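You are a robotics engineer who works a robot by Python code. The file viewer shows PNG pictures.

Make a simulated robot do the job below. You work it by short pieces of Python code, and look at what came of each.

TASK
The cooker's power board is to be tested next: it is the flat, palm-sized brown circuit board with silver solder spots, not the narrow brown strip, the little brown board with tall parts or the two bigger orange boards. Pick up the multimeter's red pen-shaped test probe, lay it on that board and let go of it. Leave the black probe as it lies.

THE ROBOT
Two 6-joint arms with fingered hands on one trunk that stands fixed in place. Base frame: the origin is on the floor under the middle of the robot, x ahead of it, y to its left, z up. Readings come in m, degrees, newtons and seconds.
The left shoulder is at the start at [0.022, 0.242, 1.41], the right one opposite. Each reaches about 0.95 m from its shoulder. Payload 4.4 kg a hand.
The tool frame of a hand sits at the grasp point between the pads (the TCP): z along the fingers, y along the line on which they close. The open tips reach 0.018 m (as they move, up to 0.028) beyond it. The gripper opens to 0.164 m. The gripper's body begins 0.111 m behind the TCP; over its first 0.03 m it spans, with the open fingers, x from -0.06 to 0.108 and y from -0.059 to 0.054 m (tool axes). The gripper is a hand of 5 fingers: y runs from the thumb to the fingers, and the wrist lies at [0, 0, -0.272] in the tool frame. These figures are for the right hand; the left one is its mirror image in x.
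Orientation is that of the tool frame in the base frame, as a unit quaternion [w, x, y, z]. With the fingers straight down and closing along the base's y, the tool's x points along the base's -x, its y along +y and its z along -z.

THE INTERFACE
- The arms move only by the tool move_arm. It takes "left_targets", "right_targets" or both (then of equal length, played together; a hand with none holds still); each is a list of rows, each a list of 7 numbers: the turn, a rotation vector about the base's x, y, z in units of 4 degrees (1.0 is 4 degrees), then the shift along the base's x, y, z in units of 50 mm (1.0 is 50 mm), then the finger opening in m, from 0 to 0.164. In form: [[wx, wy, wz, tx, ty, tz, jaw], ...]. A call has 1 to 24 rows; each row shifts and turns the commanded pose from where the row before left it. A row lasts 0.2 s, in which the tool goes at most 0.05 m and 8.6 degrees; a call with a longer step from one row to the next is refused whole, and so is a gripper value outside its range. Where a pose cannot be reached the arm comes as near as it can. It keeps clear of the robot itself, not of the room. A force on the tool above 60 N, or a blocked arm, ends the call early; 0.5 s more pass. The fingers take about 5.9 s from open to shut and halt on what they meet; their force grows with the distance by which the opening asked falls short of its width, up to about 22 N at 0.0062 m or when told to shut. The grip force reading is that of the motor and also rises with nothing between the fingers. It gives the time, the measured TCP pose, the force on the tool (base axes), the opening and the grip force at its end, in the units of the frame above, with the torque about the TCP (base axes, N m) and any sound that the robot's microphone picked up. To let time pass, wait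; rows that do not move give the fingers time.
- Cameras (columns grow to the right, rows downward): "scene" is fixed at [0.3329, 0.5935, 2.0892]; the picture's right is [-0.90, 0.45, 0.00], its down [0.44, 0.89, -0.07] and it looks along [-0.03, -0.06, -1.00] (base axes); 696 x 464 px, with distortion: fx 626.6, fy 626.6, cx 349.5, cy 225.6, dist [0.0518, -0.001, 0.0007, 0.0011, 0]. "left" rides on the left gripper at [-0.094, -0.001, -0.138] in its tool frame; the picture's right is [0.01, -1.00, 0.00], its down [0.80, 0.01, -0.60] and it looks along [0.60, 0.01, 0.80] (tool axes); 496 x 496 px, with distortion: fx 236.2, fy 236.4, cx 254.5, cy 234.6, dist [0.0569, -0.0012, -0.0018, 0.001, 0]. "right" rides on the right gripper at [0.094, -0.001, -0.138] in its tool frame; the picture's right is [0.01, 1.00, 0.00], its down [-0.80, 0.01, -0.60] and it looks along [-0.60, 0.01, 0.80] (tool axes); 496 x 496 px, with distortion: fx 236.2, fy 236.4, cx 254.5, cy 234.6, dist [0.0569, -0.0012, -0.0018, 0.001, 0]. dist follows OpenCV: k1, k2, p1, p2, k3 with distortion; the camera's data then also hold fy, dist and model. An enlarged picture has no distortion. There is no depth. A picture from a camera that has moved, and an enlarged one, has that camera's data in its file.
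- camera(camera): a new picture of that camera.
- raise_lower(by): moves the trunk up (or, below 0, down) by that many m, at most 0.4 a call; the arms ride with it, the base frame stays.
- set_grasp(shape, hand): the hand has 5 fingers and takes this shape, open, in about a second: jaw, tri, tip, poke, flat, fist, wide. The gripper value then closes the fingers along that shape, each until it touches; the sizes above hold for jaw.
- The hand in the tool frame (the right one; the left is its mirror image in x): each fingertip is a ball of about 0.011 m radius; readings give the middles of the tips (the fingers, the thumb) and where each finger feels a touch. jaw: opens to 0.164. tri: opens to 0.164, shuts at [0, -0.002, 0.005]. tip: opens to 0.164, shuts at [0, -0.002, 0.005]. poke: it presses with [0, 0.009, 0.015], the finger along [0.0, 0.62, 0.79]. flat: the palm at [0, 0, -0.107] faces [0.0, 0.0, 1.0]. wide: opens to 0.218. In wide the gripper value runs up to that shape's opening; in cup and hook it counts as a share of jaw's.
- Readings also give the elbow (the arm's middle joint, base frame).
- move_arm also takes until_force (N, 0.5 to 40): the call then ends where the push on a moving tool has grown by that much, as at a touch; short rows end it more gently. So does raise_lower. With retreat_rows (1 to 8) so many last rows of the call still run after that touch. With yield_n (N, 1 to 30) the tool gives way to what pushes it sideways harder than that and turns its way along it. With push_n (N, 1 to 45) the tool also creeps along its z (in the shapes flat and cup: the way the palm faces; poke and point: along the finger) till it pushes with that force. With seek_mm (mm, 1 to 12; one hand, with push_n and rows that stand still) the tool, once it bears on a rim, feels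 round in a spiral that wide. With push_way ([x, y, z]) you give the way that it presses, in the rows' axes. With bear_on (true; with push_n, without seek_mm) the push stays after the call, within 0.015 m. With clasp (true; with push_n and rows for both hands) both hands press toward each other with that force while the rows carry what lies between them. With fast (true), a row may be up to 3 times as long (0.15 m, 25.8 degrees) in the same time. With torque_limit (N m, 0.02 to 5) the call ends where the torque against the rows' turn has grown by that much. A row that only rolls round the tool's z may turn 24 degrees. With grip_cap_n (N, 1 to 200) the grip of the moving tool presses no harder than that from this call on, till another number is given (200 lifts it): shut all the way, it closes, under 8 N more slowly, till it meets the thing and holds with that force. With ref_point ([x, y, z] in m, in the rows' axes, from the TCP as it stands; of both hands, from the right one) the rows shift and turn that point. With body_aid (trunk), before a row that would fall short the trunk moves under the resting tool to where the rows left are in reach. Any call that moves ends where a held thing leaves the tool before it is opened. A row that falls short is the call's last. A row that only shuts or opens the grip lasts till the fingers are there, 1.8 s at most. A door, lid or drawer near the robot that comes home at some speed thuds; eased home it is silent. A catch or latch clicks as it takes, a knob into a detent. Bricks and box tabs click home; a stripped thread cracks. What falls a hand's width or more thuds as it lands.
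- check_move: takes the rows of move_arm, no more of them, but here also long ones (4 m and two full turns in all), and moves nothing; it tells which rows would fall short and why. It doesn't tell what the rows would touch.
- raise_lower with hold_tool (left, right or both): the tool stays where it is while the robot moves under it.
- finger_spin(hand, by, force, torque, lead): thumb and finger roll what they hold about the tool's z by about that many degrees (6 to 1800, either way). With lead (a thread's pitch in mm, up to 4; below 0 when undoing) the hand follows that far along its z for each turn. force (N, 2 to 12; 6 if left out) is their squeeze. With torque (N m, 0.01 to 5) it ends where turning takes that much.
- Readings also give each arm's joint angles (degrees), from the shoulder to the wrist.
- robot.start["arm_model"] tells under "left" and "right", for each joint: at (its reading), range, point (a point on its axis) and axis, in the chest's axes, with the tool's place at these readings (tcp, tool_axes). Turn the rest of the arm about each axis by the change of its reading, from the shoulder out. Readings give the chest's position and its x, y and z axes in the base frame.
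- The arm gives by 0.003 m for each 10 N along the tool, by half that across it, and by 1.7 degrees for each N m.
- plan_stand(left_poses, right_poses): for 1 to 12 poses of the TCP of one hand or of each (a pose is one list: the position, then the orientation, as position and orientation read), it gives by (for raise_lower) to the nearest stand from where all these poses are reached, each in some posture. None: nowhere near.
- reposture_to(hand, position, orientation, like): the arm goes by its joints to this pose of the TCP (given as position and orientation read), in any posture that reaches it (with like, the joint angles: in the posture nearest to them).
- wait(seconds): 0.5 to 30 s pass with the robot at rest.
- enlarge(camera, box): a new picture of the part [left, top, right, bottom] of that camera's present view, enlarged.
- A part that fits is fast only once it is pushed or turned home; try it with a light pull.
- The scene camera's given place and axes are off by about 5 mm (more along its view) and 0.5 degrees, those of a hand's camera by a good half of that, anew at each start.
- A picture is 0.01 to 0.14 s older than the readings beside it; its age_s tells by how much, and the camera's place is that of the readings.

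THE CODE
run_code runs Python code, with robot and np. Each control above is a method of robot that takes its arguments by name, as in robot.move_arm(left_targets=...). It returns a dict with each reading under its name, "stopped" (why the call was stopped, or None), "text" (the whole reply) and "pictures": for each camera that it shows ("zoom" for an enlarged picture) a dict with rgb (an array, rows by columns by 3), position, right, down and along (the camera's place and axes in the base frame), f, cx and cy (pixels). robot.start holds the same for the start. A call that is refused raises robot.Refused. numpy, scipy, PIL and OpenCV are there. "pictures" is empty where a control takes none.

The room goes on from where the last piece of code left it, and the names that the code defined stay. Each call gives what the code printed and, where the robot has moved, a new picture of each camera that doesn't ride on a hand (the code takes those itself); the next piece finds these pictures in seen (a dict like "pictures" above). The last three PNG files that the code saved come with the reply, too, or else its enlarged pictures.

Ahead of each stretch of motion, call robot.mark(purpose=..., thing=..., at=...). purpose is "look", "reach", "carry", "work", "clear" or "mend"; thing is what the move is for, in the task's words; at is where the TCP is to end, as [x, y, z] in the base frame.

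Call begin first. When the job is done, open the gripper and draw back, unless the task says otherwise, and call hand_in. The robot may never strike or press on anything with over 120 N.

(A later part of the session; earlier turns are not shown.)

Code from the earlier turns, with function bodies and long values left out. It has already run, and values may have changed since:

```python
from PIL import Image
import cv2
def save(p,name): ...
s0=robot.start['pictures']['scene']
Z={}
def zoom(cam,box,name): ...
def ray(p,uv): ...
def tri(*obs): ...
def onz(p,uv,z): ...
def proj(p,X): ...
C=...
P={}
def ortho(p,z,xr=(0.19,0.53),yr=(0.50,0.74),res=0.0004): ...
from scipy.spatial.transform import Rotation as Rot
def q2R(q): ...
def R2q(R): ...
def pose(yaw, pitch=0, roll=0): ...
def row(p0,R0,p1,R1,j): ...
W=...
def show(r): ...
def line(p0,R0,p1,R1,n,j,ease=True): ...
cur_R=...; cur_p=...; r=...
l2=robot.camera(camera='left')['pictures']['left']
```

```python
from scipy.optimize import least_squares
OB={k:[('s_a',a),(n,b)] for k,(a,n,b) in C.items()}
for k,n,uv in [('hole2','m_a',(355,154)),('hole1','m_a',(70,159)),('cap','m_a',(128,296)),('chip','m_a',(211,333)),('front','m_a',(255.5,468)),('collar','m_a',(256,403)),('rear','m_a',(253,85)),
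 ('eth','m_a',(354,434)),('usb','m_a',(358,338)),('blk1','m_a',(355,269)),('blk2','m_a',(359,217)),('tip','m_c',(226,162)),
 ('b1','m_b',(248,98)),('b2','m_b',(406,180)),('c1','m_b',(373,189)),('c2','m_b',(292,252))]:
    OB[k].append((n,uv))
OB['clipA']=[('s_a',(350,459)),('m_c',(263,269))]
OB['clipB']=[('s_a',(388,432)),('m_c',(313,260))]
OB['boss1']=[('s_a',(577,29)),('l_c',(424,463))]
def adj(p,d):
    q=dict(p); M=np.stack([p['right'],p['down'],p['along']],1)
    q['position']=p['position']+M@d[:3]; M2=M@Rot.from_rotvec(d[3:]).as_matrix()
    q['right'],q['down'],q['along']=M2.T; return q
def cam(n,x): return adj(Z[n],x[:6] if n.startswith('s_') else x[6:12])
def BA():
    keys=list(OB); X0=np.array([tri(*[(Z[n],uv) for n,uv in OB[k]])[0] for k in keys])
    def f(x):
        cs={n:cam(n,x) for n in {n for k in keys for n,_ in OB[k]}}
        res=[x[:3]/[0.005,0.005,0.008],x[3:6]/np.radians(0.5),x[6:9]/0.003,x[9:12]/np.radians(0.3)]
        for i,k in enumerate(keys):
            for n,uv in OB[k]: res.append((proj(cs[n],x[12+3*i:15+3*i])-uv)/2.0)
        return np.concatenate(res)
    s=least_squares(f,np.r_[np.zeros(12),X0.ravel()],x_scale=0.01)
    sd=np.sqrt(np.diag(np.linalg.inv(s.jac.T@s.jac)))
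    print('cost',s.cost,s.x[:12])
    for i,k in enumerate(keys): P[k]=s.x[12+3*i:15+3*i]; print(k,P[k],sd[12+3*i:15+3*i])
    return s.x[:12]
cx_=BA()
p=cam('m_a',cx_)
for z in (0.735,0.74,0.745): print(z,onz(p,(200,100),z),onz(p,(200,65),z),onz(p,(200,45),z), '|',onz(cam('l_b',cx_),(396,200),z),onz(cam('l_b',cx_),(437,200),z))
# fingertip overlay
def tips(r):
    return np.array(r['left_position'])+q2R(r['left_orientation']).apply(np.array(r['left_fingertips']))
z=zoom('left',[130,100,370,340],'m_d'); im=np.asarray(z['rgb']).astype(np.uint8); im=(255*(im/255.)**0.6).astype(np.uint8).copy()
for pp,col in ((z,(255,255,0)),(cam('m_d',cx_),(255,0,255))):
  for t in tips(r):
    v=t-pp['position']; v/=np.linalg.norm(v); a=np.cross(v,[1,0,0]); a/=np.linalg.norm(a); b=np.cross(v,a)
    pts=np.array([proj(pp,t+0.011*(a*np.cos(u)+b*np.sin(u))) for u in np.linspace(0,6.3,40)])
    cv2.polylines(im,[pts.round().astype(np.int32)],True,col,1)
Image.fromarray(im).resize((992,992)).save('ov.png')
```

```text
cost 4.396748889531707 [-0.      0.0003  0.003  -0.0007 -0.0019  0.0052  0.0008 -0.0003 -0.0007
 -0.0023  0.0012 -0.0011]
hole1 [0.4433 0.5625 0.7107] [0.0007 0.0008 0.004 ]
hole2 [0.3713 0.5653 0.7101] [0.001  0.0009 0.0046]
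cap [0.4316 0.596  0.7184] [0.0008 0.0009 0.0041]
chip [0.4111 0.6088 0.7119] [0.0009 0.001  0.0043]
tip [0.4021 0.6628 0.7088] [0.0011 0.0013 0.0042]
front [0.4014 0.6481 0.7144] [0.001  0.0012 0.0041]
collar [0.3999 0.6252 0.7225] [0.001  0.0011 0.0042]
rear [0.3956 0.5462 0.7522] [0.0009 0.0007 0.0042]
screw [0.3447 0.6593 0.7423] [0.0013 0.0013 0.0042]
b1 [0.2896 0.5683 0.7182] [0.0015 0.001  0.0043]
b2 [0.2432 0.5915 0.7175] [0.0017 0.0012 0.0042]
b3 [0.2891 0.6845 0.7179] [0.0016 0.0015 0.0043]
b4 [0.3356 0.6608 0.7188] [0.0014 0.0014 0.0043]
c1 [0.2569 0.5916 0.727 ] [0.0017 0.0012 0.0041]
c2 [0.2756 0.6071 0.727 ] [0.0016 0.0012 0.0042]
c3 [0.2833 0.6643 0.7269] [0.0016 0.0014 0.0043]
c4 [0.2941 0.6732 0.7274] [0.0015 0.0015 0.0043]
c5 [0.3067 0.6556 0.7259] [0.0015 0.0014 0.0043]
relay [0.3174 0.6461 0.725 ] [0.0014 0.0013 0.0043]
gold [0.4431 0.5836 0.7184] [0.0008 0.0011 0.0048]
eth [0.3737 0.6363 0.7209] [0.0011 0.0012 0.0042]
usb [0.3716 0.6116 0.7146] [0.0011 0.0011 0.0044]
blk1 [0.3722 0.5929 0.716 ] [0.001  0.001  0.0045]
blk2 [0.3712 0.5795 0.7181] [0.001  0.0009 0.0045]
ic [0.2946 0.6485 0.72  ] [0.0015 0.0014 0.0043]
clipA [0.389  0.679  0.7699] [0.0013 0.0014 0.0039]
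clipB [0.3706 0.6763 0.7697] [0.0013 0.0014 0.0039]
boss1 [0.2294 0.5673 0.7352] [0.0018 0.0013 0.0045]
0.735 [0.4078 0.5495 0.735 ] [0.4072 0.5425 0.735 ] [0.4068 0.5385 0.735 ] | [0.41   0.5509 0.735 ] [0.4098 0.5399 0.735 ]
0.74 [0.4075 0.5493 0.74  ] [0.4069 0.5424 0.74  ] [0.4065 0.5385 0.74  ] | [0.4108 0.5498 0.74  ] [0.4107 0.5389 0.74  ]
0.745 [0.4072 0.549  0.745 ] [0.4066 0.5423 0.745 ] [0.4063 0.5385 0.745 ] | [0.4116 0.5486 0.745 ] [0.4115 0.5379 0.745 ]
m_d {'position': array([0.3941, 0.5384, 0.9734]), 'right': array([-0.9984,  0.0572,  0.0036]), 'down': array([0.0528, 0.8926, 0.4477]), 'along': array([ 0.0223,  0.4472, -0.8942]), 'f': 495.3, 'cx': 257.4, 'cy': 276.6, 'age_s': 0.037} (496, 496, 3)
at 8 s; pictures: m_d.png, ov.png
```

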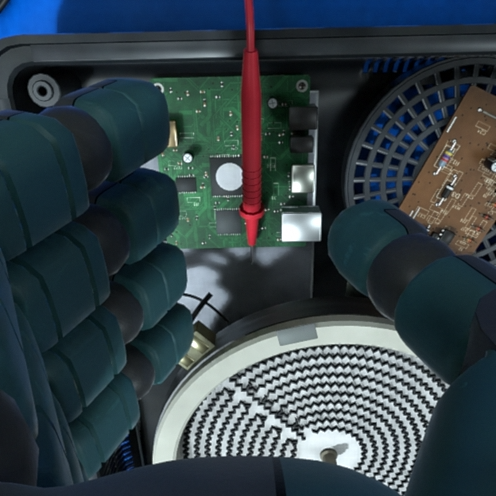

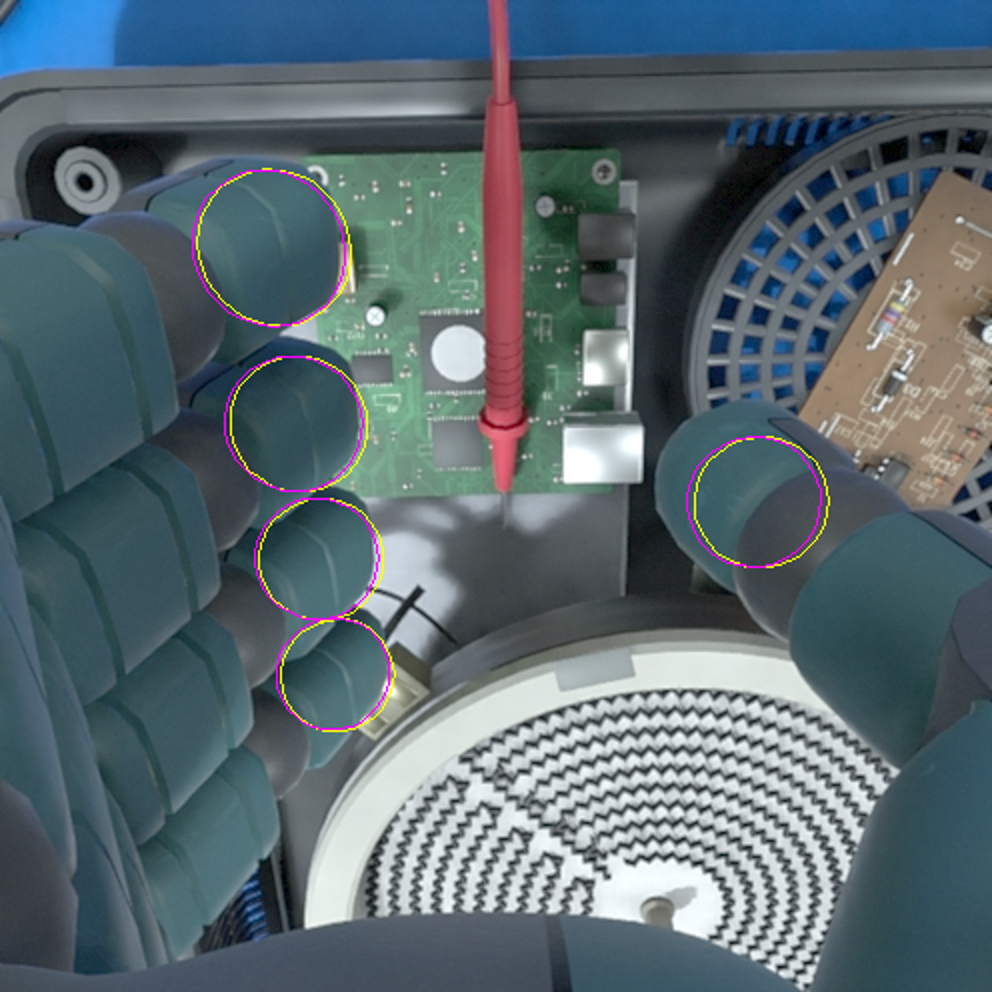

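```python
def cur(r): return np.array(r['left_position']),q2R(r['left_orientation'])
r_h=r
robot.mark(purpose='reach',thing="multimeter's red test probe",at=[0.4005,0.608,0.7365])
rows=line(*cur(r),[0.4005,0.609,0.768],pose(-93.3,7),7,0.027)
r=robot.move_arm(left_targets=rows); show(r)
zoom('left',[150,120,360,330],'n_a')
zoom('left',[205,140,305,240],'n_b')
zoom('left',[310,130,480,300],'n_c')
print(tips(r))
```

```text
stopped None
time 9.7
left_position [0.4014, 0.6093, 0.7651]
left_orientation [0.046, 0.725, 0.685, -0.044]
left_wrist_force [-0.6, 0.3, 0.4]
left_ft_torque [0.02, -0.04, 0.03]
left_grip_width 0.0275
left_grasp_force 0.1
left_fingertips [[-0.0428, 0.0235, 0.0066], [-0.0141, 0.024, 0.0064], [0.0144, 0.0237, 0.0056], [0.0428, 0.0241, 0.0062], [0.0003, -0.0264, 0.0032]]
left_joint angles [6.8, 57.3, 0.0, 71.5, 64.1, -87.1, -17.3]
* left joints allow a turn about the tool's z of [150.0, -190.0]
n_a {'position': array([0.3934, 0.5328, 0.9146]), 'right': array([-0.9976,  0.069 , -0.0044]), 'down': array([0.0578, 0.8686, 0.4922]), 'along': array([ 0.0378,  0.4908, -0.8705]), 'f': 564.0, 'cx': 247.0, 'cy': 269.4, 'age_s': 0.035} (496, 496, 3)
n_b {'position': array([0.3934, 0.5328, 0.9146]), 'right': array([-0.9976,  0.069 , -0.0044]), 'down': array([0.0578, 0.8686, 0.4922]), 'along': array([ 0.0378,  0.4908, -0.8705]), 'f': 1174.4, 'cx': 245.8, 'cy': 466.8, 'age_s': 0.035} (496, 496, 3)
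n_c {'position': array([0.3934, 0.5328, 0.9146]), 'right': array([-0.9976,  0.069 , -0.0044]), 'down': array([0.0578, 0.8686, 0.4922]), 'along': array([ 0.0378,  0.4908, -0.8705]), 'f': 698.5, 'cx': -150.5, 'cy': 303.8, 'age_s': 0.035} (496, 496, 3)
[[0.4224 0.5648 0.7641]
 [0.4246 0.5932 0.7607]
 [0.4259 0.6215 0.7579]
 [0.4279 0.6495 0.7537]
 [0.3751 0.6107 0.7617]]
at 10 s; pictures: scene, n_a.png, n_b.png, n_c.png
```

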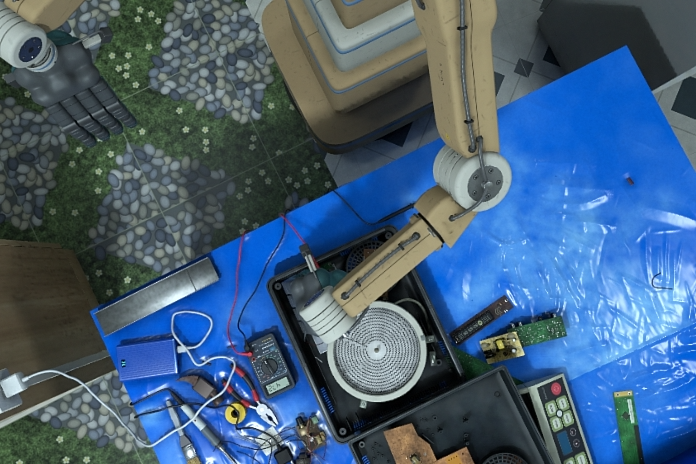

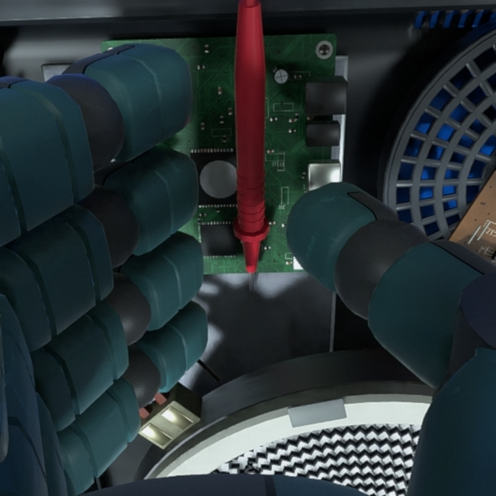

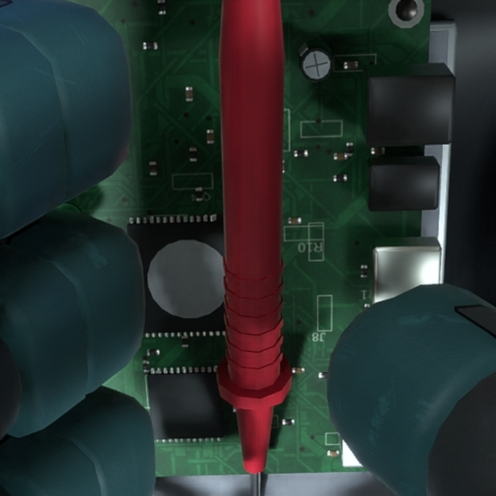

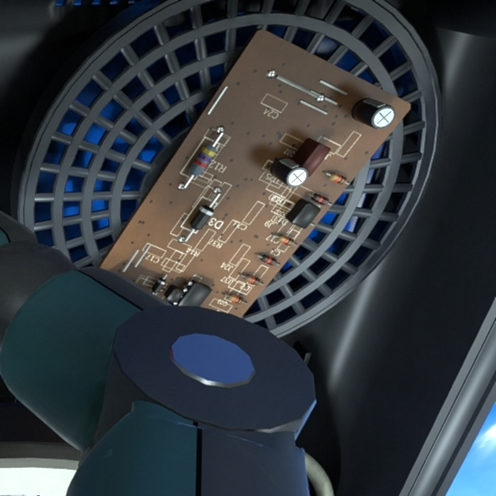

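```python
for k,n,uv in [('hole2','n_a',(324,50)),('chip','n_b',(189,279)),('front','n_b',(255,471)),('collar','n_b',(255,381)),('tip','n_a',(252,293)),('blk1','n_b',(406,189)),('blk2','n_b',(412,110)),
 ('b1','n_c',(260,27)),('b2','n_c',(412,105)),('c1','n_c',(384,117)),('c2','n_c',(296,177)),('clipA','n_a',(292,427)),('clipB','n_a',(345,417))]:
    OB[k].append((n,uv))
def BA2(groups='lmn'):
    keys=list(OB); X0=np.array([tri(*[(Z[n],uv) for n,uv in OB[k]])[0] for k in keys]); g=len(groups); N=12+6*g
    def cam2(n,x):
        c=cam(n,x)
        if n[0] in groups:
            i=12+6*groups.index(n[0]); c=adj(c,x[i:i+6])
        return c
    def f(x):
        cs={n:cam2(n,x) for n in {n for k in keys for n,_ in OB[k]}}
        res=[x[:3]/[0.005,0.005,0.008],x[3:6]/np.radians(0.5),x[6:9]/0.003,x[9:12]/np.radians(0.3),x[12:N]/np.tile([0.0007]*3+[np.radians(0.2)]*3,g)]
        for i,k in enumerate(keys):
            for n,uv in OB[k]: res.append((proj(cs[n],x[N+3*i:N+3+3*i])-uv)/1.5)
        return np.concatenate(res)
    s=least_squares(f,np.r_[np.zeros(N),X0.ravel()],x_scale=0.01)
    sd=np.sqrt(np.diag(np.linalg.inv(s.jac.T@s.jac)))
    print('cost',s.cost,s.x[:N].reshape(-1,6))
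    for i,k in enumerate(keys): P[k]=s.x[N+3*i:N+3+3*i]; print(k,P[k],sd[N+3*i:N+3+3*i])
    return s.x[:N]
cx_=BA2()
p0,R0=cur(r)
def ontool(p,uv,x,r):
    p0,R0=cur(r); o,d=ray(p,uv); o=R0.inv().apply(o-p0); d=R0.inv().apply(d); return o+d*(x-o[0])/d[0]
print('distal joints',[ontool(Z['n_a'],uv,x,r) for uv,x in (((85,123),-0.043),((106,223),-0.014),((124,308),0.014),((137,377),0.043))])
print('thumb joint',ontool(Z['n_a'],(378,268),0,r))
print('mid joint (0.05 open)',ontool(l2,(72,182),-0.056,r_h),ontool(l2,(396,258),-0.015,r_h))
```

```text
cost 11.005919092568188 [[-0.0003  0.0001  0.0049 -0.0002 -0.0012  0.005 ]
 [ 0.0007 -0.0004 -0.0006 -0.0038  0.0015 -0.0009]
 [-0.      0.     -0.0001 -0.0012  0.0006  0.0004]
 [ 0.0004 -0.0003 -0.0004  0.0012  0.0027  0.0008]
 [-0.0003  0.0002  0.0005 -0.0017 -0.0026 -0.0016]]
hole1 [0.4421 0.5622 0.7107] [0.0013 0.0013 0.0038]
hole2 [0.3702 0.5649 0.7105] [0.0015 0.0014 0.0041]
cap [0.4305 0.5956 0.7186] [0.0014 0.0014 0.0038]
chip [0.4099 0.6084 0.7117] [0.0014 0.0014 0.0037]
tip [0.401  0.6624 0.7087] [0.0016 0.0016 0.0037]
front [0.4003 0.6475 0.7151] [0.0015 0.0015 0.0036]
collar [0.3988 0.6248 0.7222] [0.0015 0.0015 0.0036]
rear [0.3947 0.5458 0.7526] [0.0014 0.0013 0.0039]
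screw [0.3437 0.6587 0.7429] [0.0017 0.0016 0.0037]
b1 [0.2887 0.5678 0.7188] [0.0018 0.0015 0.0038]
b2 [0.2425 0.591  0.7187] [0.002  0.0016 0.0037]
b3 [0.2882 0.6839 0.7187] [0.0019 0.0018 0.0038]
b4 [0.3346 0.6602 0.7194] [0.0018 0.0016 0.0038]
c1 [0.2561 0.5911 0.7281] [0.0019 0.0016 0.0037]
c2 [0.2748 0.6066 0.7277] [0.0019 0.0016 0.0037]
c3 [0.2824 0.6637 0.7277] [0.0019 0.0017 0.0038]
c4 [0.2932 0.6726 0.7282] [0.0019 0.0017 0.0038]
c5 [0.3058 0.6551 0.7266] [0.0018 0.0017 0.0038]
relay [0.3165 0.6456 0.7257] [0.0018 0.0016 0.0038]
gold [0.4419 0.5832 0.7186] [0.0013 0.0014 0.0042]
eth [0.3727 0.6358 0.7214] [0.0016 0.0015 0.0038]
usb [0.3705 0.6112 0.7151] [0.0015 0.0015 0.0039]
blk1 [0.3711 0.5925 0.717 ] [0.0015 0.0014 0.0039]
blk2 [0.3702 0.5791 0.7186] [0.0015 0.0014 0.004 ]
ic [0.2937 0.6479 0.7208] [0.0019 0.0017 0.0039]
clipA [0.3881 0.6783 0.7712] [0.0016 0.0016 0.0034]
clipB [0.3696 0.6756 0.7704] [0.0016 0.0016 0.0034]
boss1 [0.2286 0.5668 0.7362] [0.0021 0.0017 0.004 ]
distal joints [array([-0.043 ,  0.0362, -0.0095]), array([-0.014 ,  0.0361, -0.0081]), array([ 0.014 ,  0.0348, -0.0109]), array([ 0.043 ,  0.0345, -0.0117])]
thumb joint [ 0.     -0.0389 -0.0113]
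mid joint (0.05 open) [-0.056   0.0677 -0.0529] [-0.015  -0.0661 -0.0505]
at 10 s; pictures: none, as the robot has not moved
```

```python
r_n=r
p0,R0=cur(r)
rows=line(p0,R0,[0.3998,0.6092,0.7362],R0,7,0.027)
r=robot.move_arm(left_targets=rows,until_force=4); show(r)
print(tips(r))
zoom('left',[150,95,360,305],'p_a')
```

```text
stopped stopped in row 7 (left hand): the force on the tool changed by as much as was asked; the commanded pose now lies on the row's line, as far along as the tool got
time 11.7
left_position [0.3993, 0.608, 0.7407]
left_orientation [0.042, 0.729, 0.682, -0.042]
left_wrist_force [-0.8, 0.6, 1.7]
left_ft_torque [0.07, 0.04, 0.0]
left_grip_width 0.0281
left_grasp_force 0.0
left_fingertips [[-0.042, 0.025, 0.0062], [-0.0141, 0.0253, 0.0063], [0.0141, 0.0253, 0.0059], [0.0428, 0.0255, 0.0057], [0.0003, -0.0264, 0.0032]]
left_joint angles [7.2, 54.6, 0.0, 69.1, 61.1, -85.4, -19.3]
* left_touch [None, None, None, None, [0.0084, -0.0298, 0.0199]]
* left joints allow a turn about the tool's z of [150.0, -190.0]
* stopped in row 7 (left hand) the force on the tool changed by as much as was asked; the commanded pose now lies on the row's line, as far along as the tool got
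[[0.4214 0.564  0.7396]
 [0.4236 0.5916 0.7362]
 [0.4255 0.6196 0.7333]
 [0.4276 0.648  0.7301]
 [0.373  0.6097 0.7374]]
p_a {'position': array([0.3926, 0.5312, 0.8884]), 'right': array([-0.9971,  0.0769, -0.0081]), 'down': array([0.0627, 0.8646, 0.4986]), 'along': array([ 0.0453,  0.4966, -0.8668]), 'f': 564.9, 'cx': 247.0, 'cy': 327.2, 'age_s': 0.034} (496, 496, 3)
at 12 s; pictures: scene, p_a.png
```

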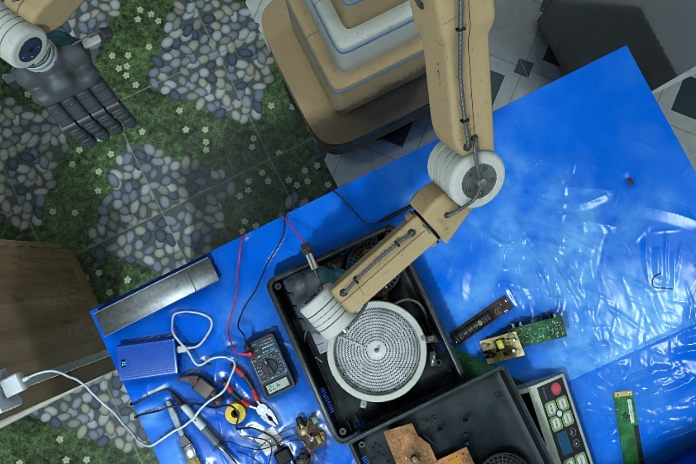

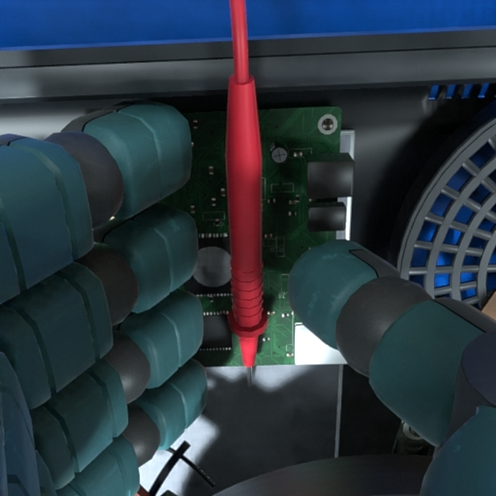

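```python
r_p=r
rows=[[0,0,0,-0.0005/0.05,0,0.0007/0.05,0.0]]+[[0,0,0,0,0,0,0.0]]*2
r=robot.move_arm(left_targets=rows,grip_cap_n=9); show(r)
print(tips(r))
zoom('left',[150,95,360,305],'q_a')
```

```text
stopped None
time 14.1
left_position [0.3994, 0.6081, 0.7426]
left_orientation [0.043, 0.729, 0.682, -0.042]
left_wrist_force [-0.8, -0.4, 0.9]
left_ft_torque [-0.02, 0.0, 0.0]
left_grip_width 0.0037
left_grasp_force 9.2
left_fingertips [[-0.0426, 0.0116, 0.0075], [-0.0142, 0.0123, 0.0069], [0.0143, 0.0117, 0.0072], [0.043, 0.0123, 0.0066], [-0.0006, -0.0164, 0.0026]]
left_joint angles [7.0, 54.7, 0.0, 69.2, 61.4, -85.4, -19.3]
* left_mean force [-0.07, 0.11, 0.86]
* left_touch [None, [-0.014, 0.0024, 0.0059], [0.0185, 0.0041, 0.0093], None, [-0.0011, -0.0054, 0.008]]
* right_mean force [0.25, -0.02, -0.3]
* left joints allow a turn about the tool's z of [150.0, -190.0]
[[0.4081 0.5642 0.7403]
 [0.4107 0.5924 0.7375]
 [0.412  0.6206 0.7338]
 [0.4145 0.6491 0.731 ]
 [0.383  0.6083 0.74  ]]
q_a {'position': array([0.3925, 0.5324, 0.8911]), 'right': array([-0.9969,  0.0789, -0.0055]), 'down': array([0.0657, 0.8644, 0.4985]), 'along': array([ 0.0441,  0.4966, -0.8669]), 'f': 564.9, 'cx': 247.0, 'cy': 327.2, 'age_s': 0.041} (496, 496, 3)
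at 14 s; pictures: scene, q_a.png
```

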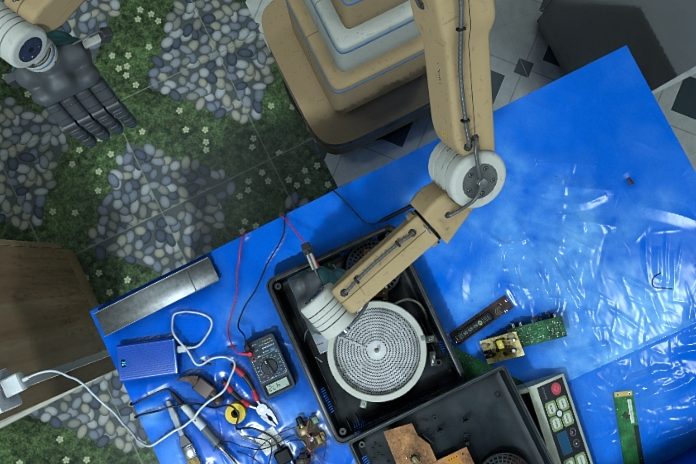

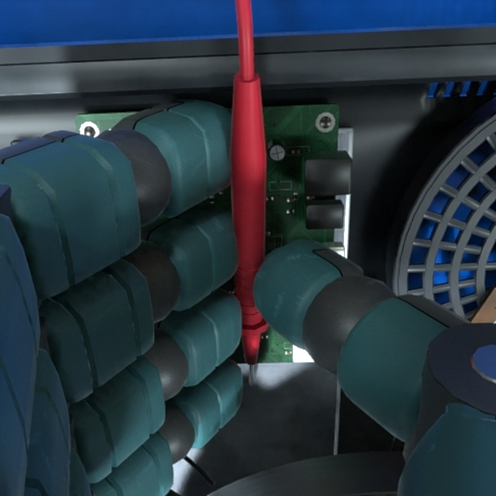

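```python
r_q=r
robot.mark(purpose='carry',thing="multimeter's red test probe",at=[0.288,0.622,0.742])
p0,R0=cur(r)
rows=line(p0,R0,p0+[-0.003,0,0.055],R0,9,0.0)
r=robot.move_arm(left_targets=rows); show(r)
zoom('left',[150,95,360,305],'t_a')
l3=robot.camera(camera='left')['pictures']['left']; save(l3,'l3.png')
zoom('scene',[200,170,440,330],'s_g')
```

```text
stopped None
time 16.2
left_position [0.397, 0.608, 0.7966]
left_orientation [0.043, 0.729, 0.682, -0.042]
left_wrist_force [0.2, -0.3, -0.8]
left_ft_torque [0.0, -0.02, -0.04]
left_grip_width 0.0037
left_grasp_force 9.4
left_fingertips [[-0.0426, 0.0116, 0.0075], [-0.0142, 0.0123, 0.0069], [0.0143, 0.0117, 0.0072], [0.043, 0.0123, 0.0066], [-0.0006, -0.0164, 0.0026]]
left_joint angles [4.9, 61.2, 0.0, 76.5, 67.7, -88.3, -14.4]
* left_touch [None, [-0.014, 0.0036, 0.0075], [0.0181, 0.0044, 0.0106], None, [-0.0013, -0.0062, 0.0076]]
* left joints allow a turn about the tool's z of [150.0, -180.0]
t_a {'position': array([0.3899, 0.5315, 0.946 ]), 'right': array([-0.997 ,  0.0779, -0.0072]), 'down': array([0.064 , 0.8643, 0.4988]), 'along': array([ 0.0451,  0.4968, -0.8666]), 'f': 564.9, 'cx': 247.0, 'cy': 327.2, 'age_s': 0.037} (496, 496, 3)
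s_g {'position': array([0.3329, 0.5935, 2.0892]), 'right': array([-0.8955,  0.4451,  0.    ]), 'down': array([ 0.4441,  0.8934, -0.0681]), 'along': array([-0.0303, -0.061 , -0.9977]), 'f': 1803.1, 'cx': 432.5, 'cy': 159.9, 'age_s': 0.068} (460, 696, 3)
at 16 s; pictures: scene, t_a.png, l3.png, s_g.png
```

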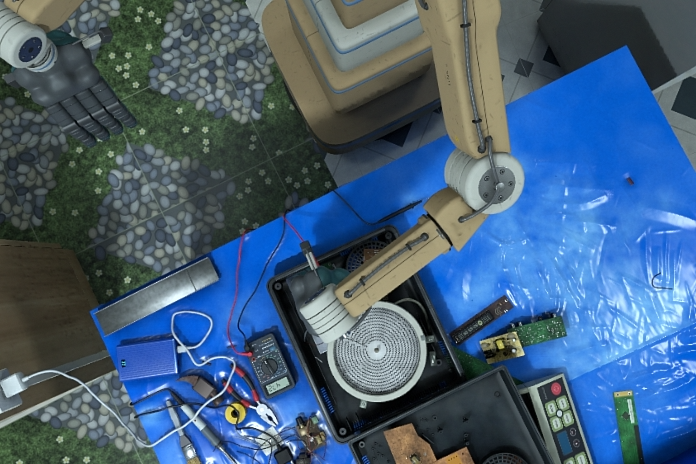

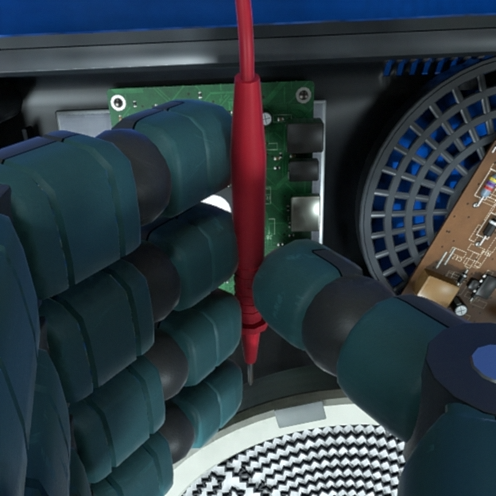

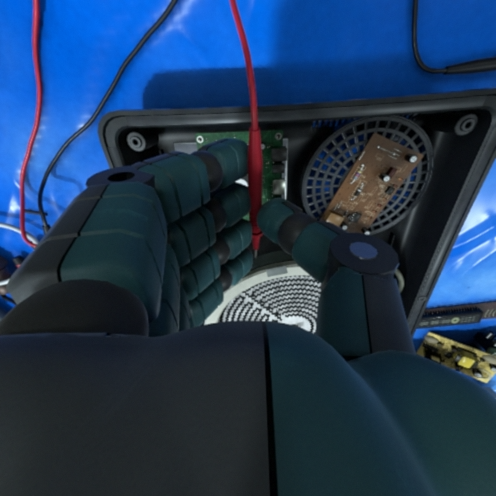

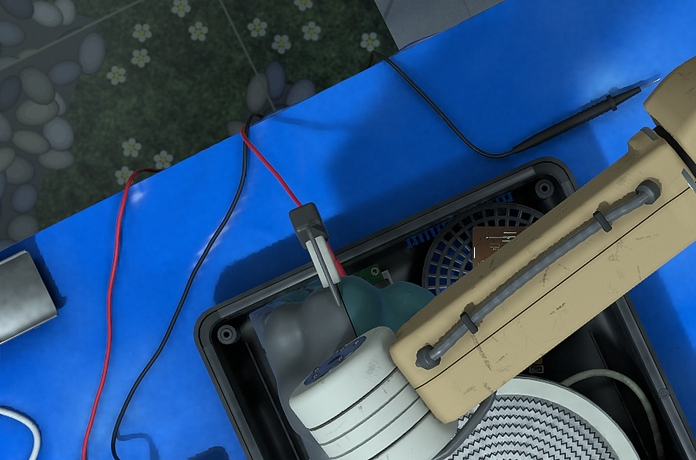

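```python
r_t=r
rr=robot.camera(camera='right')['pictures']['right']; save(rr,'r1.png')
zoom('left',[190,115,340,265],'t_b')
zoom('left',[280,90,490,300],'t_c')
p0,R0=cur(r)
def fitprobe(p,obs,r):
    p0,R0=cur(r)
    def pts(x):
        d=np.array([np.cos(x[3])*np.cos(x[4]),np.sin(x[4]),np.sin(x[3])*np.cos(x[4])]); return [x[:3]+s*d for s,_ in obs]
    def f(x): return np.concatenate([proj(p,p0+R0.apply(q))-uv for q,(s,uv) in zip(pts(x),obs)])
    s=least_squares(f,[-0.06,0,0,0.2,0]); print(s.cost,np.degrees(s.x[3:]),np.array(pts(s.x)))
fitprobe(cam('t_a',cx_),[(0,(247,77)),(0.0847,(254,325)),(0.1085,(251,363)),(0.1248,(250.5,386))],r)
for k in ('rear','collar','front','tip'):
    pq,Rq=cur(r_q); print(k,Rq.inv().apply(P[k]-pq),proj(cam('q_a',cx_),P[k]),proj(cam('p_a',cx_),P[k]))
```

```text
t_b {'position': array([0.3899, 0.5315, 0.946 ]), 'right': array([-0.997 ,  0.0779, -0.0072]), 'down': array([0.064 , 0.8643, 0.4988]), 'along': array([ 0.0451,  0.4968, -0.8666]), 'f': 786.1, 'cx': 213.7, 'cy': 393.0, 'age_s': 0.037} (496, 496, 3)
t_c {'position': array([0.3899, 0.5315, 0.946 ]), 'right': array([-0.997 ,  0.0779, -0.0072]), 'down': array([0.064 , 0.8643, 0.4988]), 'along': array([ 0.0451,  0.4968, -0.8666]), 'f': 568.2, 'cx': -50.6, 'cy': 339.2, 'age_s': 0.037} (496, 496, 3)
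5.768808717798347 [18.2719 -0.2824] [[-0.0674 -0.0018 -0.0216]
 [ 0.0131 -0.0022  0.0049]
 [ 0.0357 -0.0023  0.0124]
 [ 0.0511 -0.0024  0.0175]]
rear [-0.0632 -0.0005 -0.0024] [241.8494  72.5462] [244.0428  79.649 ]
collar [ 0.019  -0.0018  0.0182] [249.8284 314.8949] [251.1038 321.7695]
front [ 0.0424 -0.0019  0.0226] [250.3973 359.025 ] [251.4967 365.6868]
tip [ 0.0579 -0.0022  0.0271] [251.378  381.5927] [252.387  388.0443]
at 16 s; pictures: r1.png, t_b.png, t_c.png
```

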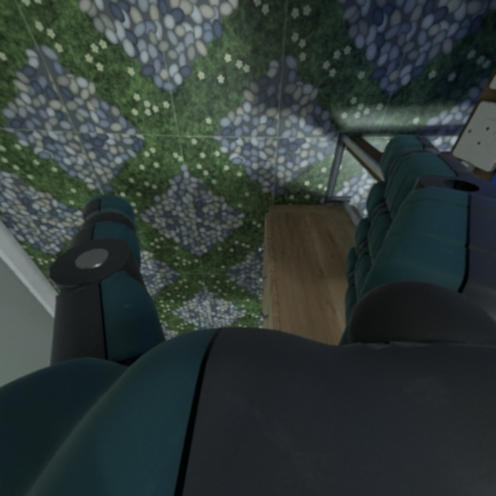

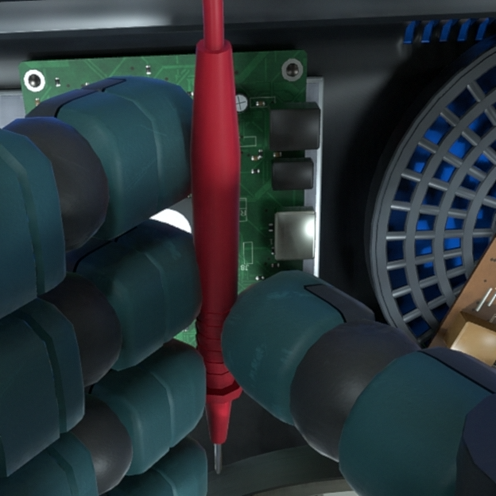

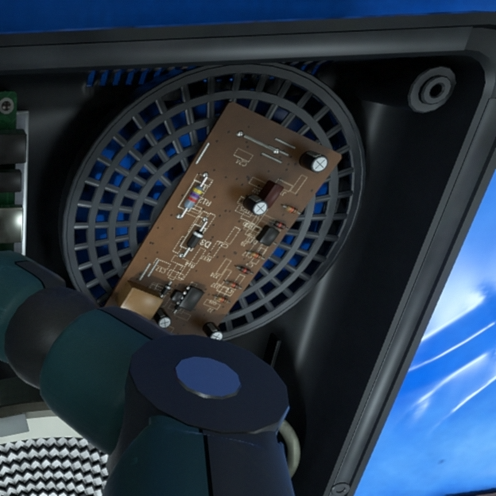

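```python
sc=cam('s_a',cx_)
z1=z_first=None
Z['s_0']={k:v for k,v in s0.items()}
# ring outer edge from s_a
ring=np.array([onz(sc,uv,0.768)[:2] for uv in [(325,459),(385,404),(440,381),(500,371),(560,374),(620,391),(680,427)]])
cen=onz(cam('s_0',cx_),(376.5,350.5),0.768); print('ring centre',cen,np.linalg.norm(ring-cen[:2],axis=1))
RC=cen[:2]; RR=np.linalg.norm(ring-RC,axis=1).mean()
br=np.array([onz(sc,uv,0.742)[:2] for uv in [(408,348),(436,339),(447,377),(420,388)]]); print('bracket',br)
tc=cam('t_c',cx_)
rimp=np.array([onz(tc,uv,0.748) for uv in [(10,70),(240,62),(440,54),(484,95),(425,280),(360,470)]]); print('rim',rimp)
mb=cam('m_b',cx_); print([onz(mb,uv,0.748) for uv in [(10,51),(480,39)]])
BC=np.mean([P[k] for k in ('b1','b2','b3','b4')],0); vd=(P['b4']+P['b3']-P['b1']-P['b2'])[:2]; vd/=np.linalg.norm(vd); ud=np.array([vd[1],-vd[0]])
def uvb(X): return np.array([(np.array(X)[...,:2]-BC[:2])@ud,(np.array(X)[...,:2]-BC[:2])@vd]).T
print(BC,vd,{k:uvb(P[k]) for k in ('b1','b3','c1','c2','c3','c4','c5','relay','ic')})
def handpts(op):
    S=[]
    for yt,yth in ((0.012,-0.0165),(0.011+op/2,-0.014-op/2)):
        for x in (-0.0455,-0.014,0.014,0.0455):
            ch=np.array([[x,yt,0.007,0.011],[x,yt+0.013,-0.009,0.012],[x,0.05+0.4*yt,-0.05,0.012]])
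            for a,b in zip(ch[:-1],ch[1:]): S+=[a+(b-a)*t for t in np.linspace(0,1,5)]
        ch=np.array([[0,yth,0.003,0.0145],[0,yth-0.014,-0.011,0.0145],[0,-0.05+0.4*yth,-0.05,0.015]])
        for a,b in zip(ch[:-1],ch[1:]): S+=[a+(b-a)*t for t in np.linspace(0,1,5)]
    return np.array(S)
PR=np.array([[-0.062,-0.002,-0.005],[-0.009,-0.002,0.007],[0.020,-0.002,0.014],[0.059,-0.002,0.023]])
HP=handpts(0.018)
bc=br.mean(0); ba=(br[1]-br[0]); bw=np.linalg.norm(ba)/2; ba/=2*bw; bb=np.array([-ba[1],ba[0]]); bl=np.linalg.norm(br[2]-br[1])/2
def clear(p,R):
    W=p+R.apply(HP[:,:3]); rad=HP[:,3]
    def d3(h,top): return (np.where(h>0,np.hypot(h,np.maximum(W[:,2]-top,0)),np.maximum(h,W[:,2]-top))-rad).min()
    ring=d3(np.linalg.norm(W[:,:2]-RC,axis=1)-RR,0.774)
    q=np.abs(np.stack([(W[:,:2]-bc)@ba,(W[:,:2]-bc)@bb],1))-[bw,bl]
    brk=d3(np.linalg.norm(np.maximum(q,0),axis=1),0.747)
    rim=d3(W[:,1]-rimy(W[:,0]),0.751)
    return np.array([ring,brk,rim])
pf=np.polyfit(rimp[:3,0],rimp[:3,1],1); rimy=lambda x:np.polyval(pf,x)
for yw in (-10,0,5,10,15,20,26,32):
    best=None
    R=pose(-90-yw,0)
    for x in np.arange(0.265,0.305,0.001):
        for y in np.arange(0.61,0.645,0.001):
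            p=np.array([x,y,0.746]); c=clear(p,R)
            if c.min()<0.003: continue
            pr=p+R.apply(PR); u=uvb(pr); gap=pr[0,1]-rimy(pr[0,0])
            if abs(u[1,0])>0.008 or abs(u[3,0])>0.02: continue
            if best is None or gap>best[0]: best=(round(gap,4),p,c,u.ravel())
    print(yw,best)
print('at pick',clear(*cur(r_q)))
```

```text
ring centre [0.3613 0.7691 0.768 ] [0.1014 0.1037 0.1036 0.1036 0.1039 0.1044 0.1046]
bracket [[0.3482 0.6511]
 [0.3365 0.6529]
 [0.3394 0.6685]
 [0.3511 0.6675]]
rim [[0.3726 0.5488 0.748 ]
 [0.3006 0.552  0.748 ]
 [0.2392 0.5544 0.748 ]
 [0.221  0.5677 0.748 ]
 [0.2177 0.6329 0.748 ]
 [0.2149 0.7293 0.748 ]]
[array([0.3568, 0.5518, 0.748 ]), array([0.2512, 0.5552, 0.748 ])]
[0.2885 0.6258 0.7189] [0.4435 0.8963] {'b1': array([ 0.0258, -0.0518]), 'b3': array([-0.026,  0.052]), 'c1': array([-0.0137, -0.0455]), 'c2': array([-0.0038, -0.0232]), 'c3': array([-0.0223,  0.0313]), 'c4': array([-0.0165,  0.0441]), 'c5': array([0.0025, 0.0339]), 'relay': array([0.0163, 0.0302]), 'ic': array([-0.0051,  0.0222])}
-10 None
0 None
5 None
10 None
15 (np.float64(0.0081), array([0.279, 0.621, 0.746]), array([0.0033, 0.0045, 0.005 ]), array([ 0.0038, -0.0697, -0.0066, -0.0177, -0.0123,  0.0107, -0.02  ,
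        0.049 ]))
20 None
26 None
32 None
at pick [0.0144 0.0273 0.0028]
at 16 s; pictures: none, as the robot has not moved
```

```python
HP=handpts(0.012)
ZB=0.7215
comp=[(P[k][:2],rad,ZB+h) for k,rad,h in (('c1',0.003,0.009),('c2',0.003,0.009),('c3',0.003,0.009),('c4',0.003,0.009),('c5',0.003,0.008),('relay',0.008,0.007),('ic',0.005,0.003))]
PS=np.array([list(PR[0]+(PR[3]-PR[0])*s/0.1248)+[np.interp(s,[0,0.02,0.08,0.0847,0.088,0.1085,0.11,0.125],[0.003,0.005,0.005,0.0072,0.004,0.002,0.001,0.001])] for s in list(np.arange(0,0.125,0.004))+[0.0847]])
def zmin(xy,R,S):
    W=R.apply(S[:,:3]); W[:,:2]+=xy; rad=S[:,3]
    z=(ZB+rad-W[:,2]).max()
    for c,rc,top in comp:
        h=np.maximum(np.linalg.norm(W[:,:2]-c,axis=1)-rc,0); m=h<rad
        if m.any(): z=max(z,(top+np.sqrt(rad[m]**2-h[m]**2)-W[m,2]).max())
    return z
print(pose(-90,0,15).as_matrix())
for yw in (-60,-45,-30,-15,0,8,15,20,26,32):
  for pit,rol in ((0,0),(0,-15),(-8,-15),(-5,-25)):
    best=None
    R=pose(-90-yw,pit,rol)
    for x in np.arange(0.265,0.305,0.0015):
        for y in np.arange(0.60,0.645,0.001):
            pr=np.array([x,y,0])+R.apply(PR); u=uvb(pr); gap=pr[0,1]-rimy(pr[0,0])
            if abs(u[1,0])>0.006 or abs(u[2,0])>0.02: continue
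            if best is not None and gap<=best[0]: continue
            z=max(zmin([x,y],R,HP),zmin([x,y],R,PS))
            p=np.array([x,y,z]); c=clear(p,R)
            if c.min()<0.0025: continue
            best=(gap,p,c,u.ravel(),pr[:,2]+z-ZB)
    if best: print(yw,pit,rol,'gap %.0f'%(best[0]*1000),best[1],*[(b*1000).round().astype(int) for b in best[2:]])
```

```text
[[-0.      0.9659 -0.2588]
 [ 1.      0.     -0.    ]
 [ 0.     -0.2588 -0.9659]]
-30 0 0 gap 4 [0.28  0.61  0.746] [ 3 27 14] [ 50 -54   6 -25 -18  -8 -51  13] [30 18 11  2]
-30 0 -15 gap 16 [0.2845 0.623  0.7515] [ 3 30 28] [ 47 -41   5  -9 -18   8 -49  32] [34 23 16  7]
-30 -8 -15 gap 19 [0.286  0.626  0.7496] [ 3 26 30] [ 47 -38   4  -5 -20  13 -51  37] [24 20 17 14]
-30 -5 -25 gap 23 [0.286  0.63   0.7475] [ 3 26 25] [ 45 -35   3  -1 -19  18 -50  43] [24 18 14 10]
-15 0 0 gap -3 [0.2755 0.61   0.7481] [ 3 29  6] [ 35 -68   0 -28 -19  -6 -45  23] [32 20 13  4]
-15 0 -15 gap 6 [0.277  0.619  0.7458] [ 3 31 16] [ 31 -60  -1 -18 -19   5 -43  36] [29 17 10  2]
-15 -8 -15 gap 9 [0.28   0.622  0.7445] [ 3 28 19] [ 33 -56  -1 -13 -19  10 -44  42] [19 15 12  9]
-15 -5 -25 gap 13 [0.2785 0.626  0.7471] [ 3 33 23] [ 29 -53  -3 -10 -20  14 -43  47] [24 18 14  9]
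0 0 0 gap -1 [0.274  0.614  0.7482] [ 3 22  5] [ 18 -73  -6 -26 -18   0 -36  35] [32 20 13  4]
0 0 -15 gap 5 [0.2755 0.62   0.7514] [ 3 30 11] [ 15 -68  -5 -19 -16   8 -32  44] [34 23 16  7]
0 -8 -15 gap 8 [0.277  0.623  0.7456] [ 3 29 12] [ 16 -65  -6 -15 -17  13 -33  49] [20 16 13 10]
0 -5 -25 gap 9 [0.277  0.624  0.7471] [ 3 32 14] [ 14 -64  -5 -14 -15  14 -29  51] [24 18 14  9]
8 0 0 gap 4 [0.2785 0.618  0.7518] [ 3 15  6] [ 12 -71  -5 -21 -14   7 -26  44] [35 23 16  7]
8 0 -15 gap 7 [0.277  0.621  0.7515] [ 3 23 10] [  8 -69  -5 -18 -13  10 -23  48] [34 23 16  7]
8 -8 -15 gap 9 [0.28  0.623 0.745] [ 3 20  9] [ 10 -66  -4 -14 -12  15 -22  53] [19 15 12  9]
8 -5 -25 gap 10 [0.2785 0.624  0.7471] [ 3 24 12] [  8 -66  -4 -14 -11  15 -20  54] [24 18 14  9]
15 0 0 gap 8 [0.2815 0.621  0.7534] [3 9 8] [  6 -69  -4 -17 -10  12 -18  50] [37 25 18  9]
15 0 -15 gap 9 [0.2785 0.622  0.7532] [ 3 17 10] [  2 -69  -6 -17 -10  12 -15  51] [36 24 18  9]
15 -8 -15 gap 12 [0.28   0.625  0.7448] [ 3 16  9] [  2 -66  -6 -12 -10  17 -15  57] [19 15 12  9]
15 -5 -25 gap 12 [0.2785 0.625  0.7471] [ 3 19 11] [  0 -67  -6 -13  -9  16 -13  56] [24 18 14  9]
20 0 0 gap 11 [0.2815 0.622  0.747 ] [4 3 6] [  0 -68  -6 -16  -9  13 -13  52] [31 19 12  3]
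20 0 -15 gap 13 [0.2815 0.624  0.7455] [ 3  8 10] [ -2 -67  -5 -14  -6  15  -8  54] [28 17 10  1]
20 -8 -15 gap 14 [0.2815 0.625  0.744 ] [ 3 11  7] [ -2 -66  -5 -12  -7  18  -9  58] [18 14 11  8]
20 -5 -25 gap 15 [0.28   0.626  0.7471] [ 3 15 11] [ -5 -66  -6 -12  -6  18  -7  58] [24 18 14  9]
26 0 -15 gap 18 [0.283  0.626  0.7485] [ 3  5 12] [ -8 -64  -5 -11  -3  18  -1  57] [31 20 13  4]
26 -8 -15 gap 18 [0.283 0.626 0.744] [3 6 7] [ -8 -64  -5 -10  -3  20  -1  59] [18 14 11  8]
26 -5 -25 gap 19 [0.2815 0.627  0.7471] [ 3  9 12] [-10 -64  -6 -10  -3  19   1  59] [24 18 14  9]
32 0 -15 gap 18 [0.283  0.623  0.7506] [8 3 9] [-13 -66  -5 -14   0  15   6  53] [33 22 15  6]
32 -8 -15 gap 21 [0.283  0.626  0.7447] [5 3 7] [-14 -64  -6 -10  -1  19   5  59] [19 15 12  9]
32 -5 -25 gap 23 [0.2845 0.628  0.7471] [ 3  3 13] [-15 -61  -4  -8   2  21   9  60] [24 18 14  9]
at 16 s; pictures: none, as the robot has not moved
```

```python
def clear2(p,R):
    W=p+R.apply(HP[:,:3]); rad=HP[:,3]; h=W[:,0]-0.219
    return np.r_[clear(p,R),(np.where(h>0,np.hypot(h,np.maximum(W[:,2]-0.751,0)),np.maximum(h,W[:,2]-0.751))-rad).min()]
for yw,pit,rol,xy in ((19,-4,-15,(0.284,0.623)),(19,-4,-18,(0.2845,0.6235)),(16,-4,-18,(0.284,0.623)),(22,-4,-18,(0.285,0.624))):
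    R=pose(-90-yw,pit,rol); zh,zp=zmin(xy,R,HP),zmin(xy,R,PS); p=np.r_[xy,max(zh,zp)]; pr=p+R.apply(PR)
    print(yw,pit,rol,round(zh,4),round(zp,4),clear2(p,R),(uvb(pr)*1000).round().ravel(),pr[:,2]-ZB,pr[0,1]-rimy(pr[0,0]))
Rp=pose(-109,-4,-17); pp=np.array([0.2845,0.623,0.745])
p0,R0=cur(r); n=14; t=np.linspace(0,1,n+1); sm=lambda t:(lambda t:t*t*(3-2*t))(np.clip(t,0,1))
rv=(Rp*R0.inv()).as_rotvec()
path=[(np.r_[p0[:2]+(pp[:2]-p0[:2])*sm(a),p0[2]+(0.778-p0[2])*sm((a-0.55)/0.45)],Rot.from_rotvec(rv*sm(a))*R0) for a in t]
for p,R in path: print(p,clear2(p,R))
rows=[row(*path[i],*path[i+1],0.0) for i in range(n)]
print(robot.check_move(left_targets=rows+[[0,0,0,0,0,-0.8,0]])['text'])
```

```text
19 -4 -15 0.7441 0.7443 [0.0034 0.0075 0.0073 0.0038] [  2. -67.  -2. -13.  -4.  17.  -7.  56.] [0.0227 0.0149 0.0102 0.0042] 0.01169442256939579
19 -4 -18 0.745 0.7442 [0.0028 0.0083 0.0083 0.0025] [  2. -66.  -1. -12.  -3.  17.  -5.  57.] [0.0233 0.0156 0.011  0.0052] 0.01229041283465826
16 -4 -18 0.745 0.7442 [0.0023 0.0106 0.0083 0.0014] [  5. -66.  -1. -13.  -4.  17.  -9.  56.] [0.0233 0.0156 0.011  0.0052] 0.010747532677867544
22 -4 -18 0.745 0.7468 [0.003  0.0067 0.0088 0.0047] [ -1. -65.  -1. -12.  -2.  18.  -2.  58.] [0.0251 0.0174 0.0128 0.007 ] 0.013993968108130583
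[0.397  0.608  0.7966] [0.0156 0.0546 0.0353 0.1375]
[0.3954 0.6082 0.7966] [0.015  0.0537 0.0353 0.1358]
[0.3908 0.6088 0.7966] [0.0134 0.0513 0.0352 0.1313]
[0.3837 0.6098 0.7966] [0.0112 0.0482 0.0352 0.1245]
[0.3747 0.611  0.7966] [0.0091 0.0451 0.0351 0.1159]
[0.3642 0.6124 0.7966] [0.0075 0.0418 0.0351 0.106 ]
[0.3527 0.6139 0.7966] [0.0068 0.037  0.035  0.0956]
[0.3407 0.6155 0.7966] [0.007  0.034  0.0349 0.0852]
[0.3288 0.6171 0.7965] [0.0078 0.0333 0.0347 0.0749]
[0.3173 0.6186 0.7946] [0.0074 0.0326 0.0329 0.0642]
[0.3068 0.62   0.791 ] [0.006  0.0306 0.0298 0.0534]
[0.2978 0.6212 0.7866] [0.0045 0.0293 0.0262 0.0435]
[0.2907 0.6222 0.7824] [0.0038 0.0281 0.023  0.0353]
[0.2861 0.6228 0.7793] [0.0039 0.0277 0.0209 0.0296]
[0.2845 0.623  0.778 ] [0.0041 0.0276 0.02   0.0275]
every row is in reach
left fingertips at the last pose, as now bent (base frame): [[0.283, 0.579, 0.732], [0.292, 0.606, 0.734], [0.301, 0.633, 0.736], [0.311, 0.66, 0.738], [0.27, 0.629, 0.73]]
at 16 s; pictures: scene
```

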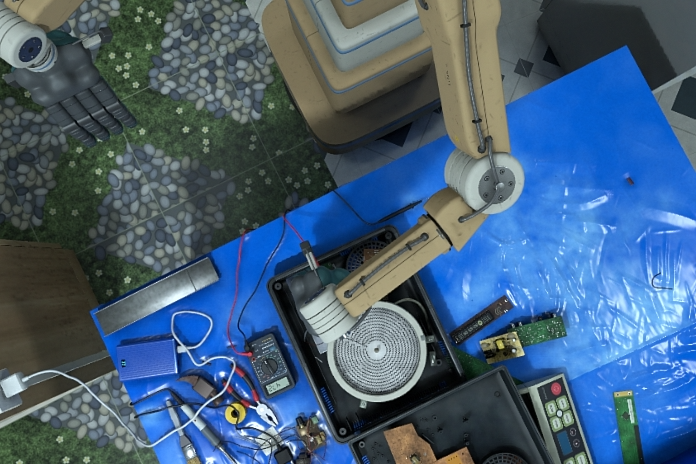

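```python
Rp=pose(-109,-3,-15); pp=np.array([0.284,0.620,0.745])
rv=(Rp*R0.inv()).as_rotvec()
path=[(np.r_[p0[:2]+(pp[:2]-p0[:2])*sm(a),p0[2]+0.012*sm(a/0.4)+(0.785-p0[2]-0.012)*sm((a-0.55)/0.45)],Rot.from_rotvec(rv*sm(a))*R0) for a in t]
def ncl(p,R):
    w=p+R.apply(PR[3]); h=np.linalg.norm(w[:2]-RC)-RR; return max(h,w[2]-0.774)
print([round(ncl(*q),4) for q in path], min(clear2(*q).min() for q in path))
assert min(ncl(*q) for q in path)>0.003
rows=[row(*path[i],*path[i+1],0.0) for i in range(n)]
robot.mark(purpose='carry',thing="red test probe onto the cooker's power board",at=[0.284,0.622,0.744])
r=robot.move_arm(left_targets=rows); show(r)
zoom('left',[150,95,360,305],'u_a')
l4=robot.camera(camera='left')['pictures']['left']; save(l4,'l4.png')
zoom('scene',[200,170,440,330],'s_h')
```

```text
[np.float64(0.0082), np.float64(0.0075), np.float64(0.0058), np.float64(0.0034), np.float64(0.0038), np.float64(0.0067), np.float64(0.008), np.float64(0.0091), np.float64(0.01), np.float64(0.0088), np.float64(0.0053), np.float64(0.0008), np.float64(0.0024), np.float64(0.0039), np.float64(0.0044)] 0.008980195152492657
Traceback (most recent call last):
  File "code23", line 7, in <module>
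    assert min(ncl(*q) for q in path)>0.003
           ^^^^^^^^^^^^^^^^^^^^^^^^^^^^^^^^
AssertionError
at 16 s; pictures: none, as the robot has not moved
```

```python
path=[(np.r_[p0[:2]+(pp[:2]-p0[:2])*sm(a),p0[2]+0.016*sm(a/0.35)+(0.792-p0[2]-0.016)*sm((a-0.6)/0.4)],Rot.from_rotvec(rv*sm(a))*R0) for a in t]
print(np.array([ncl(*q) for q in path]), min(clear2(*q).min() for q in path))
assert min(ncl(*q) for q in path)>0.003
rows=[row(*path[i],*path[i+1],0.0) for i in range(n)]
robot.mark(purpose='carry',thing="red test probe onto the cooker's power board",at=[0.284,0.622,0.744])
r=robot.move_arm(left_targets=rows); show(r)
zoom('left',[150,95,360,305],'u_a')
l4=robot.camera(camera='left')['pictures']['left']; save(l4,'l4.png')
zoom('scene',[200,170,440,330],'s_h')
```

```text
[0.0082 0.0075 0.0058 0.0042 0.0088 0.011  0.012  0.0131 0.0142 0.0147
 0.0124 0.0083 0.0037 0.0039 0.0044] 0.013175136199827603
stopped None
time 19.3
left_position [0.2855, 0.6213, 0.7907]
left_orientation [0.09, 0.809, 0.574, 0.094]
left_wrist_force [-0.1, -0.1, 0.0]
left_ft_torque [0.01, 0.03, 0.0]
left_grip_width 0.0038
left_grasp_force 8.9
left_fingertips [[-0.0432, 0.0122, 0.0064], [-0.014, 0.012, 0.0057], [0.0142, 0.0116, 0.0057], [0.0425, 0.0122, 0.006], [-0.0006, -0.0164, 0.0026]]
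left_joint angles [-39.3, 86.1, 0.0, 99.9, 86.9, -37.4, -23.1]
* left_touch [None, [-0.0144, 0.0038, 0.0064], [0.0186, 0.0042, 0.0098], None, [-0.0011, -0.0058, 0.0084]]
* left joints allow a turn about the tool's z of [150.0, -190.0]
u_a {'position': array([0.2163, 0.5378, 0.919 ]), 'right': array([-0.9076,  0.335 , -0.2531]), 'down': array([0.1136, 0.7763, 0.62  ]), 'along': array([ 0.4043,  0.534 , -0.7426]), 'f': 564.9, 'cx': 247.0, 'cy': 327.2, 'age_s': 0.045} (496, 496, 3)
s_h {'position': array([0.3329, 0.5935, 2.0892]), 'right': array([-0.8955,  0.4451,  0.    ]), 'down': array([ 0.4441,  0.8934, -0.0681]), 'along': array([-0.0303, -0.061 , -0.9977]), 'f': 1803.1, 'cx': 432.5, 'cy': 159.9, 'age_s': 0.077} (460, 696, 3)
at 19 s; pictures: scene, u_a.png, l4.png, s_h.png
```

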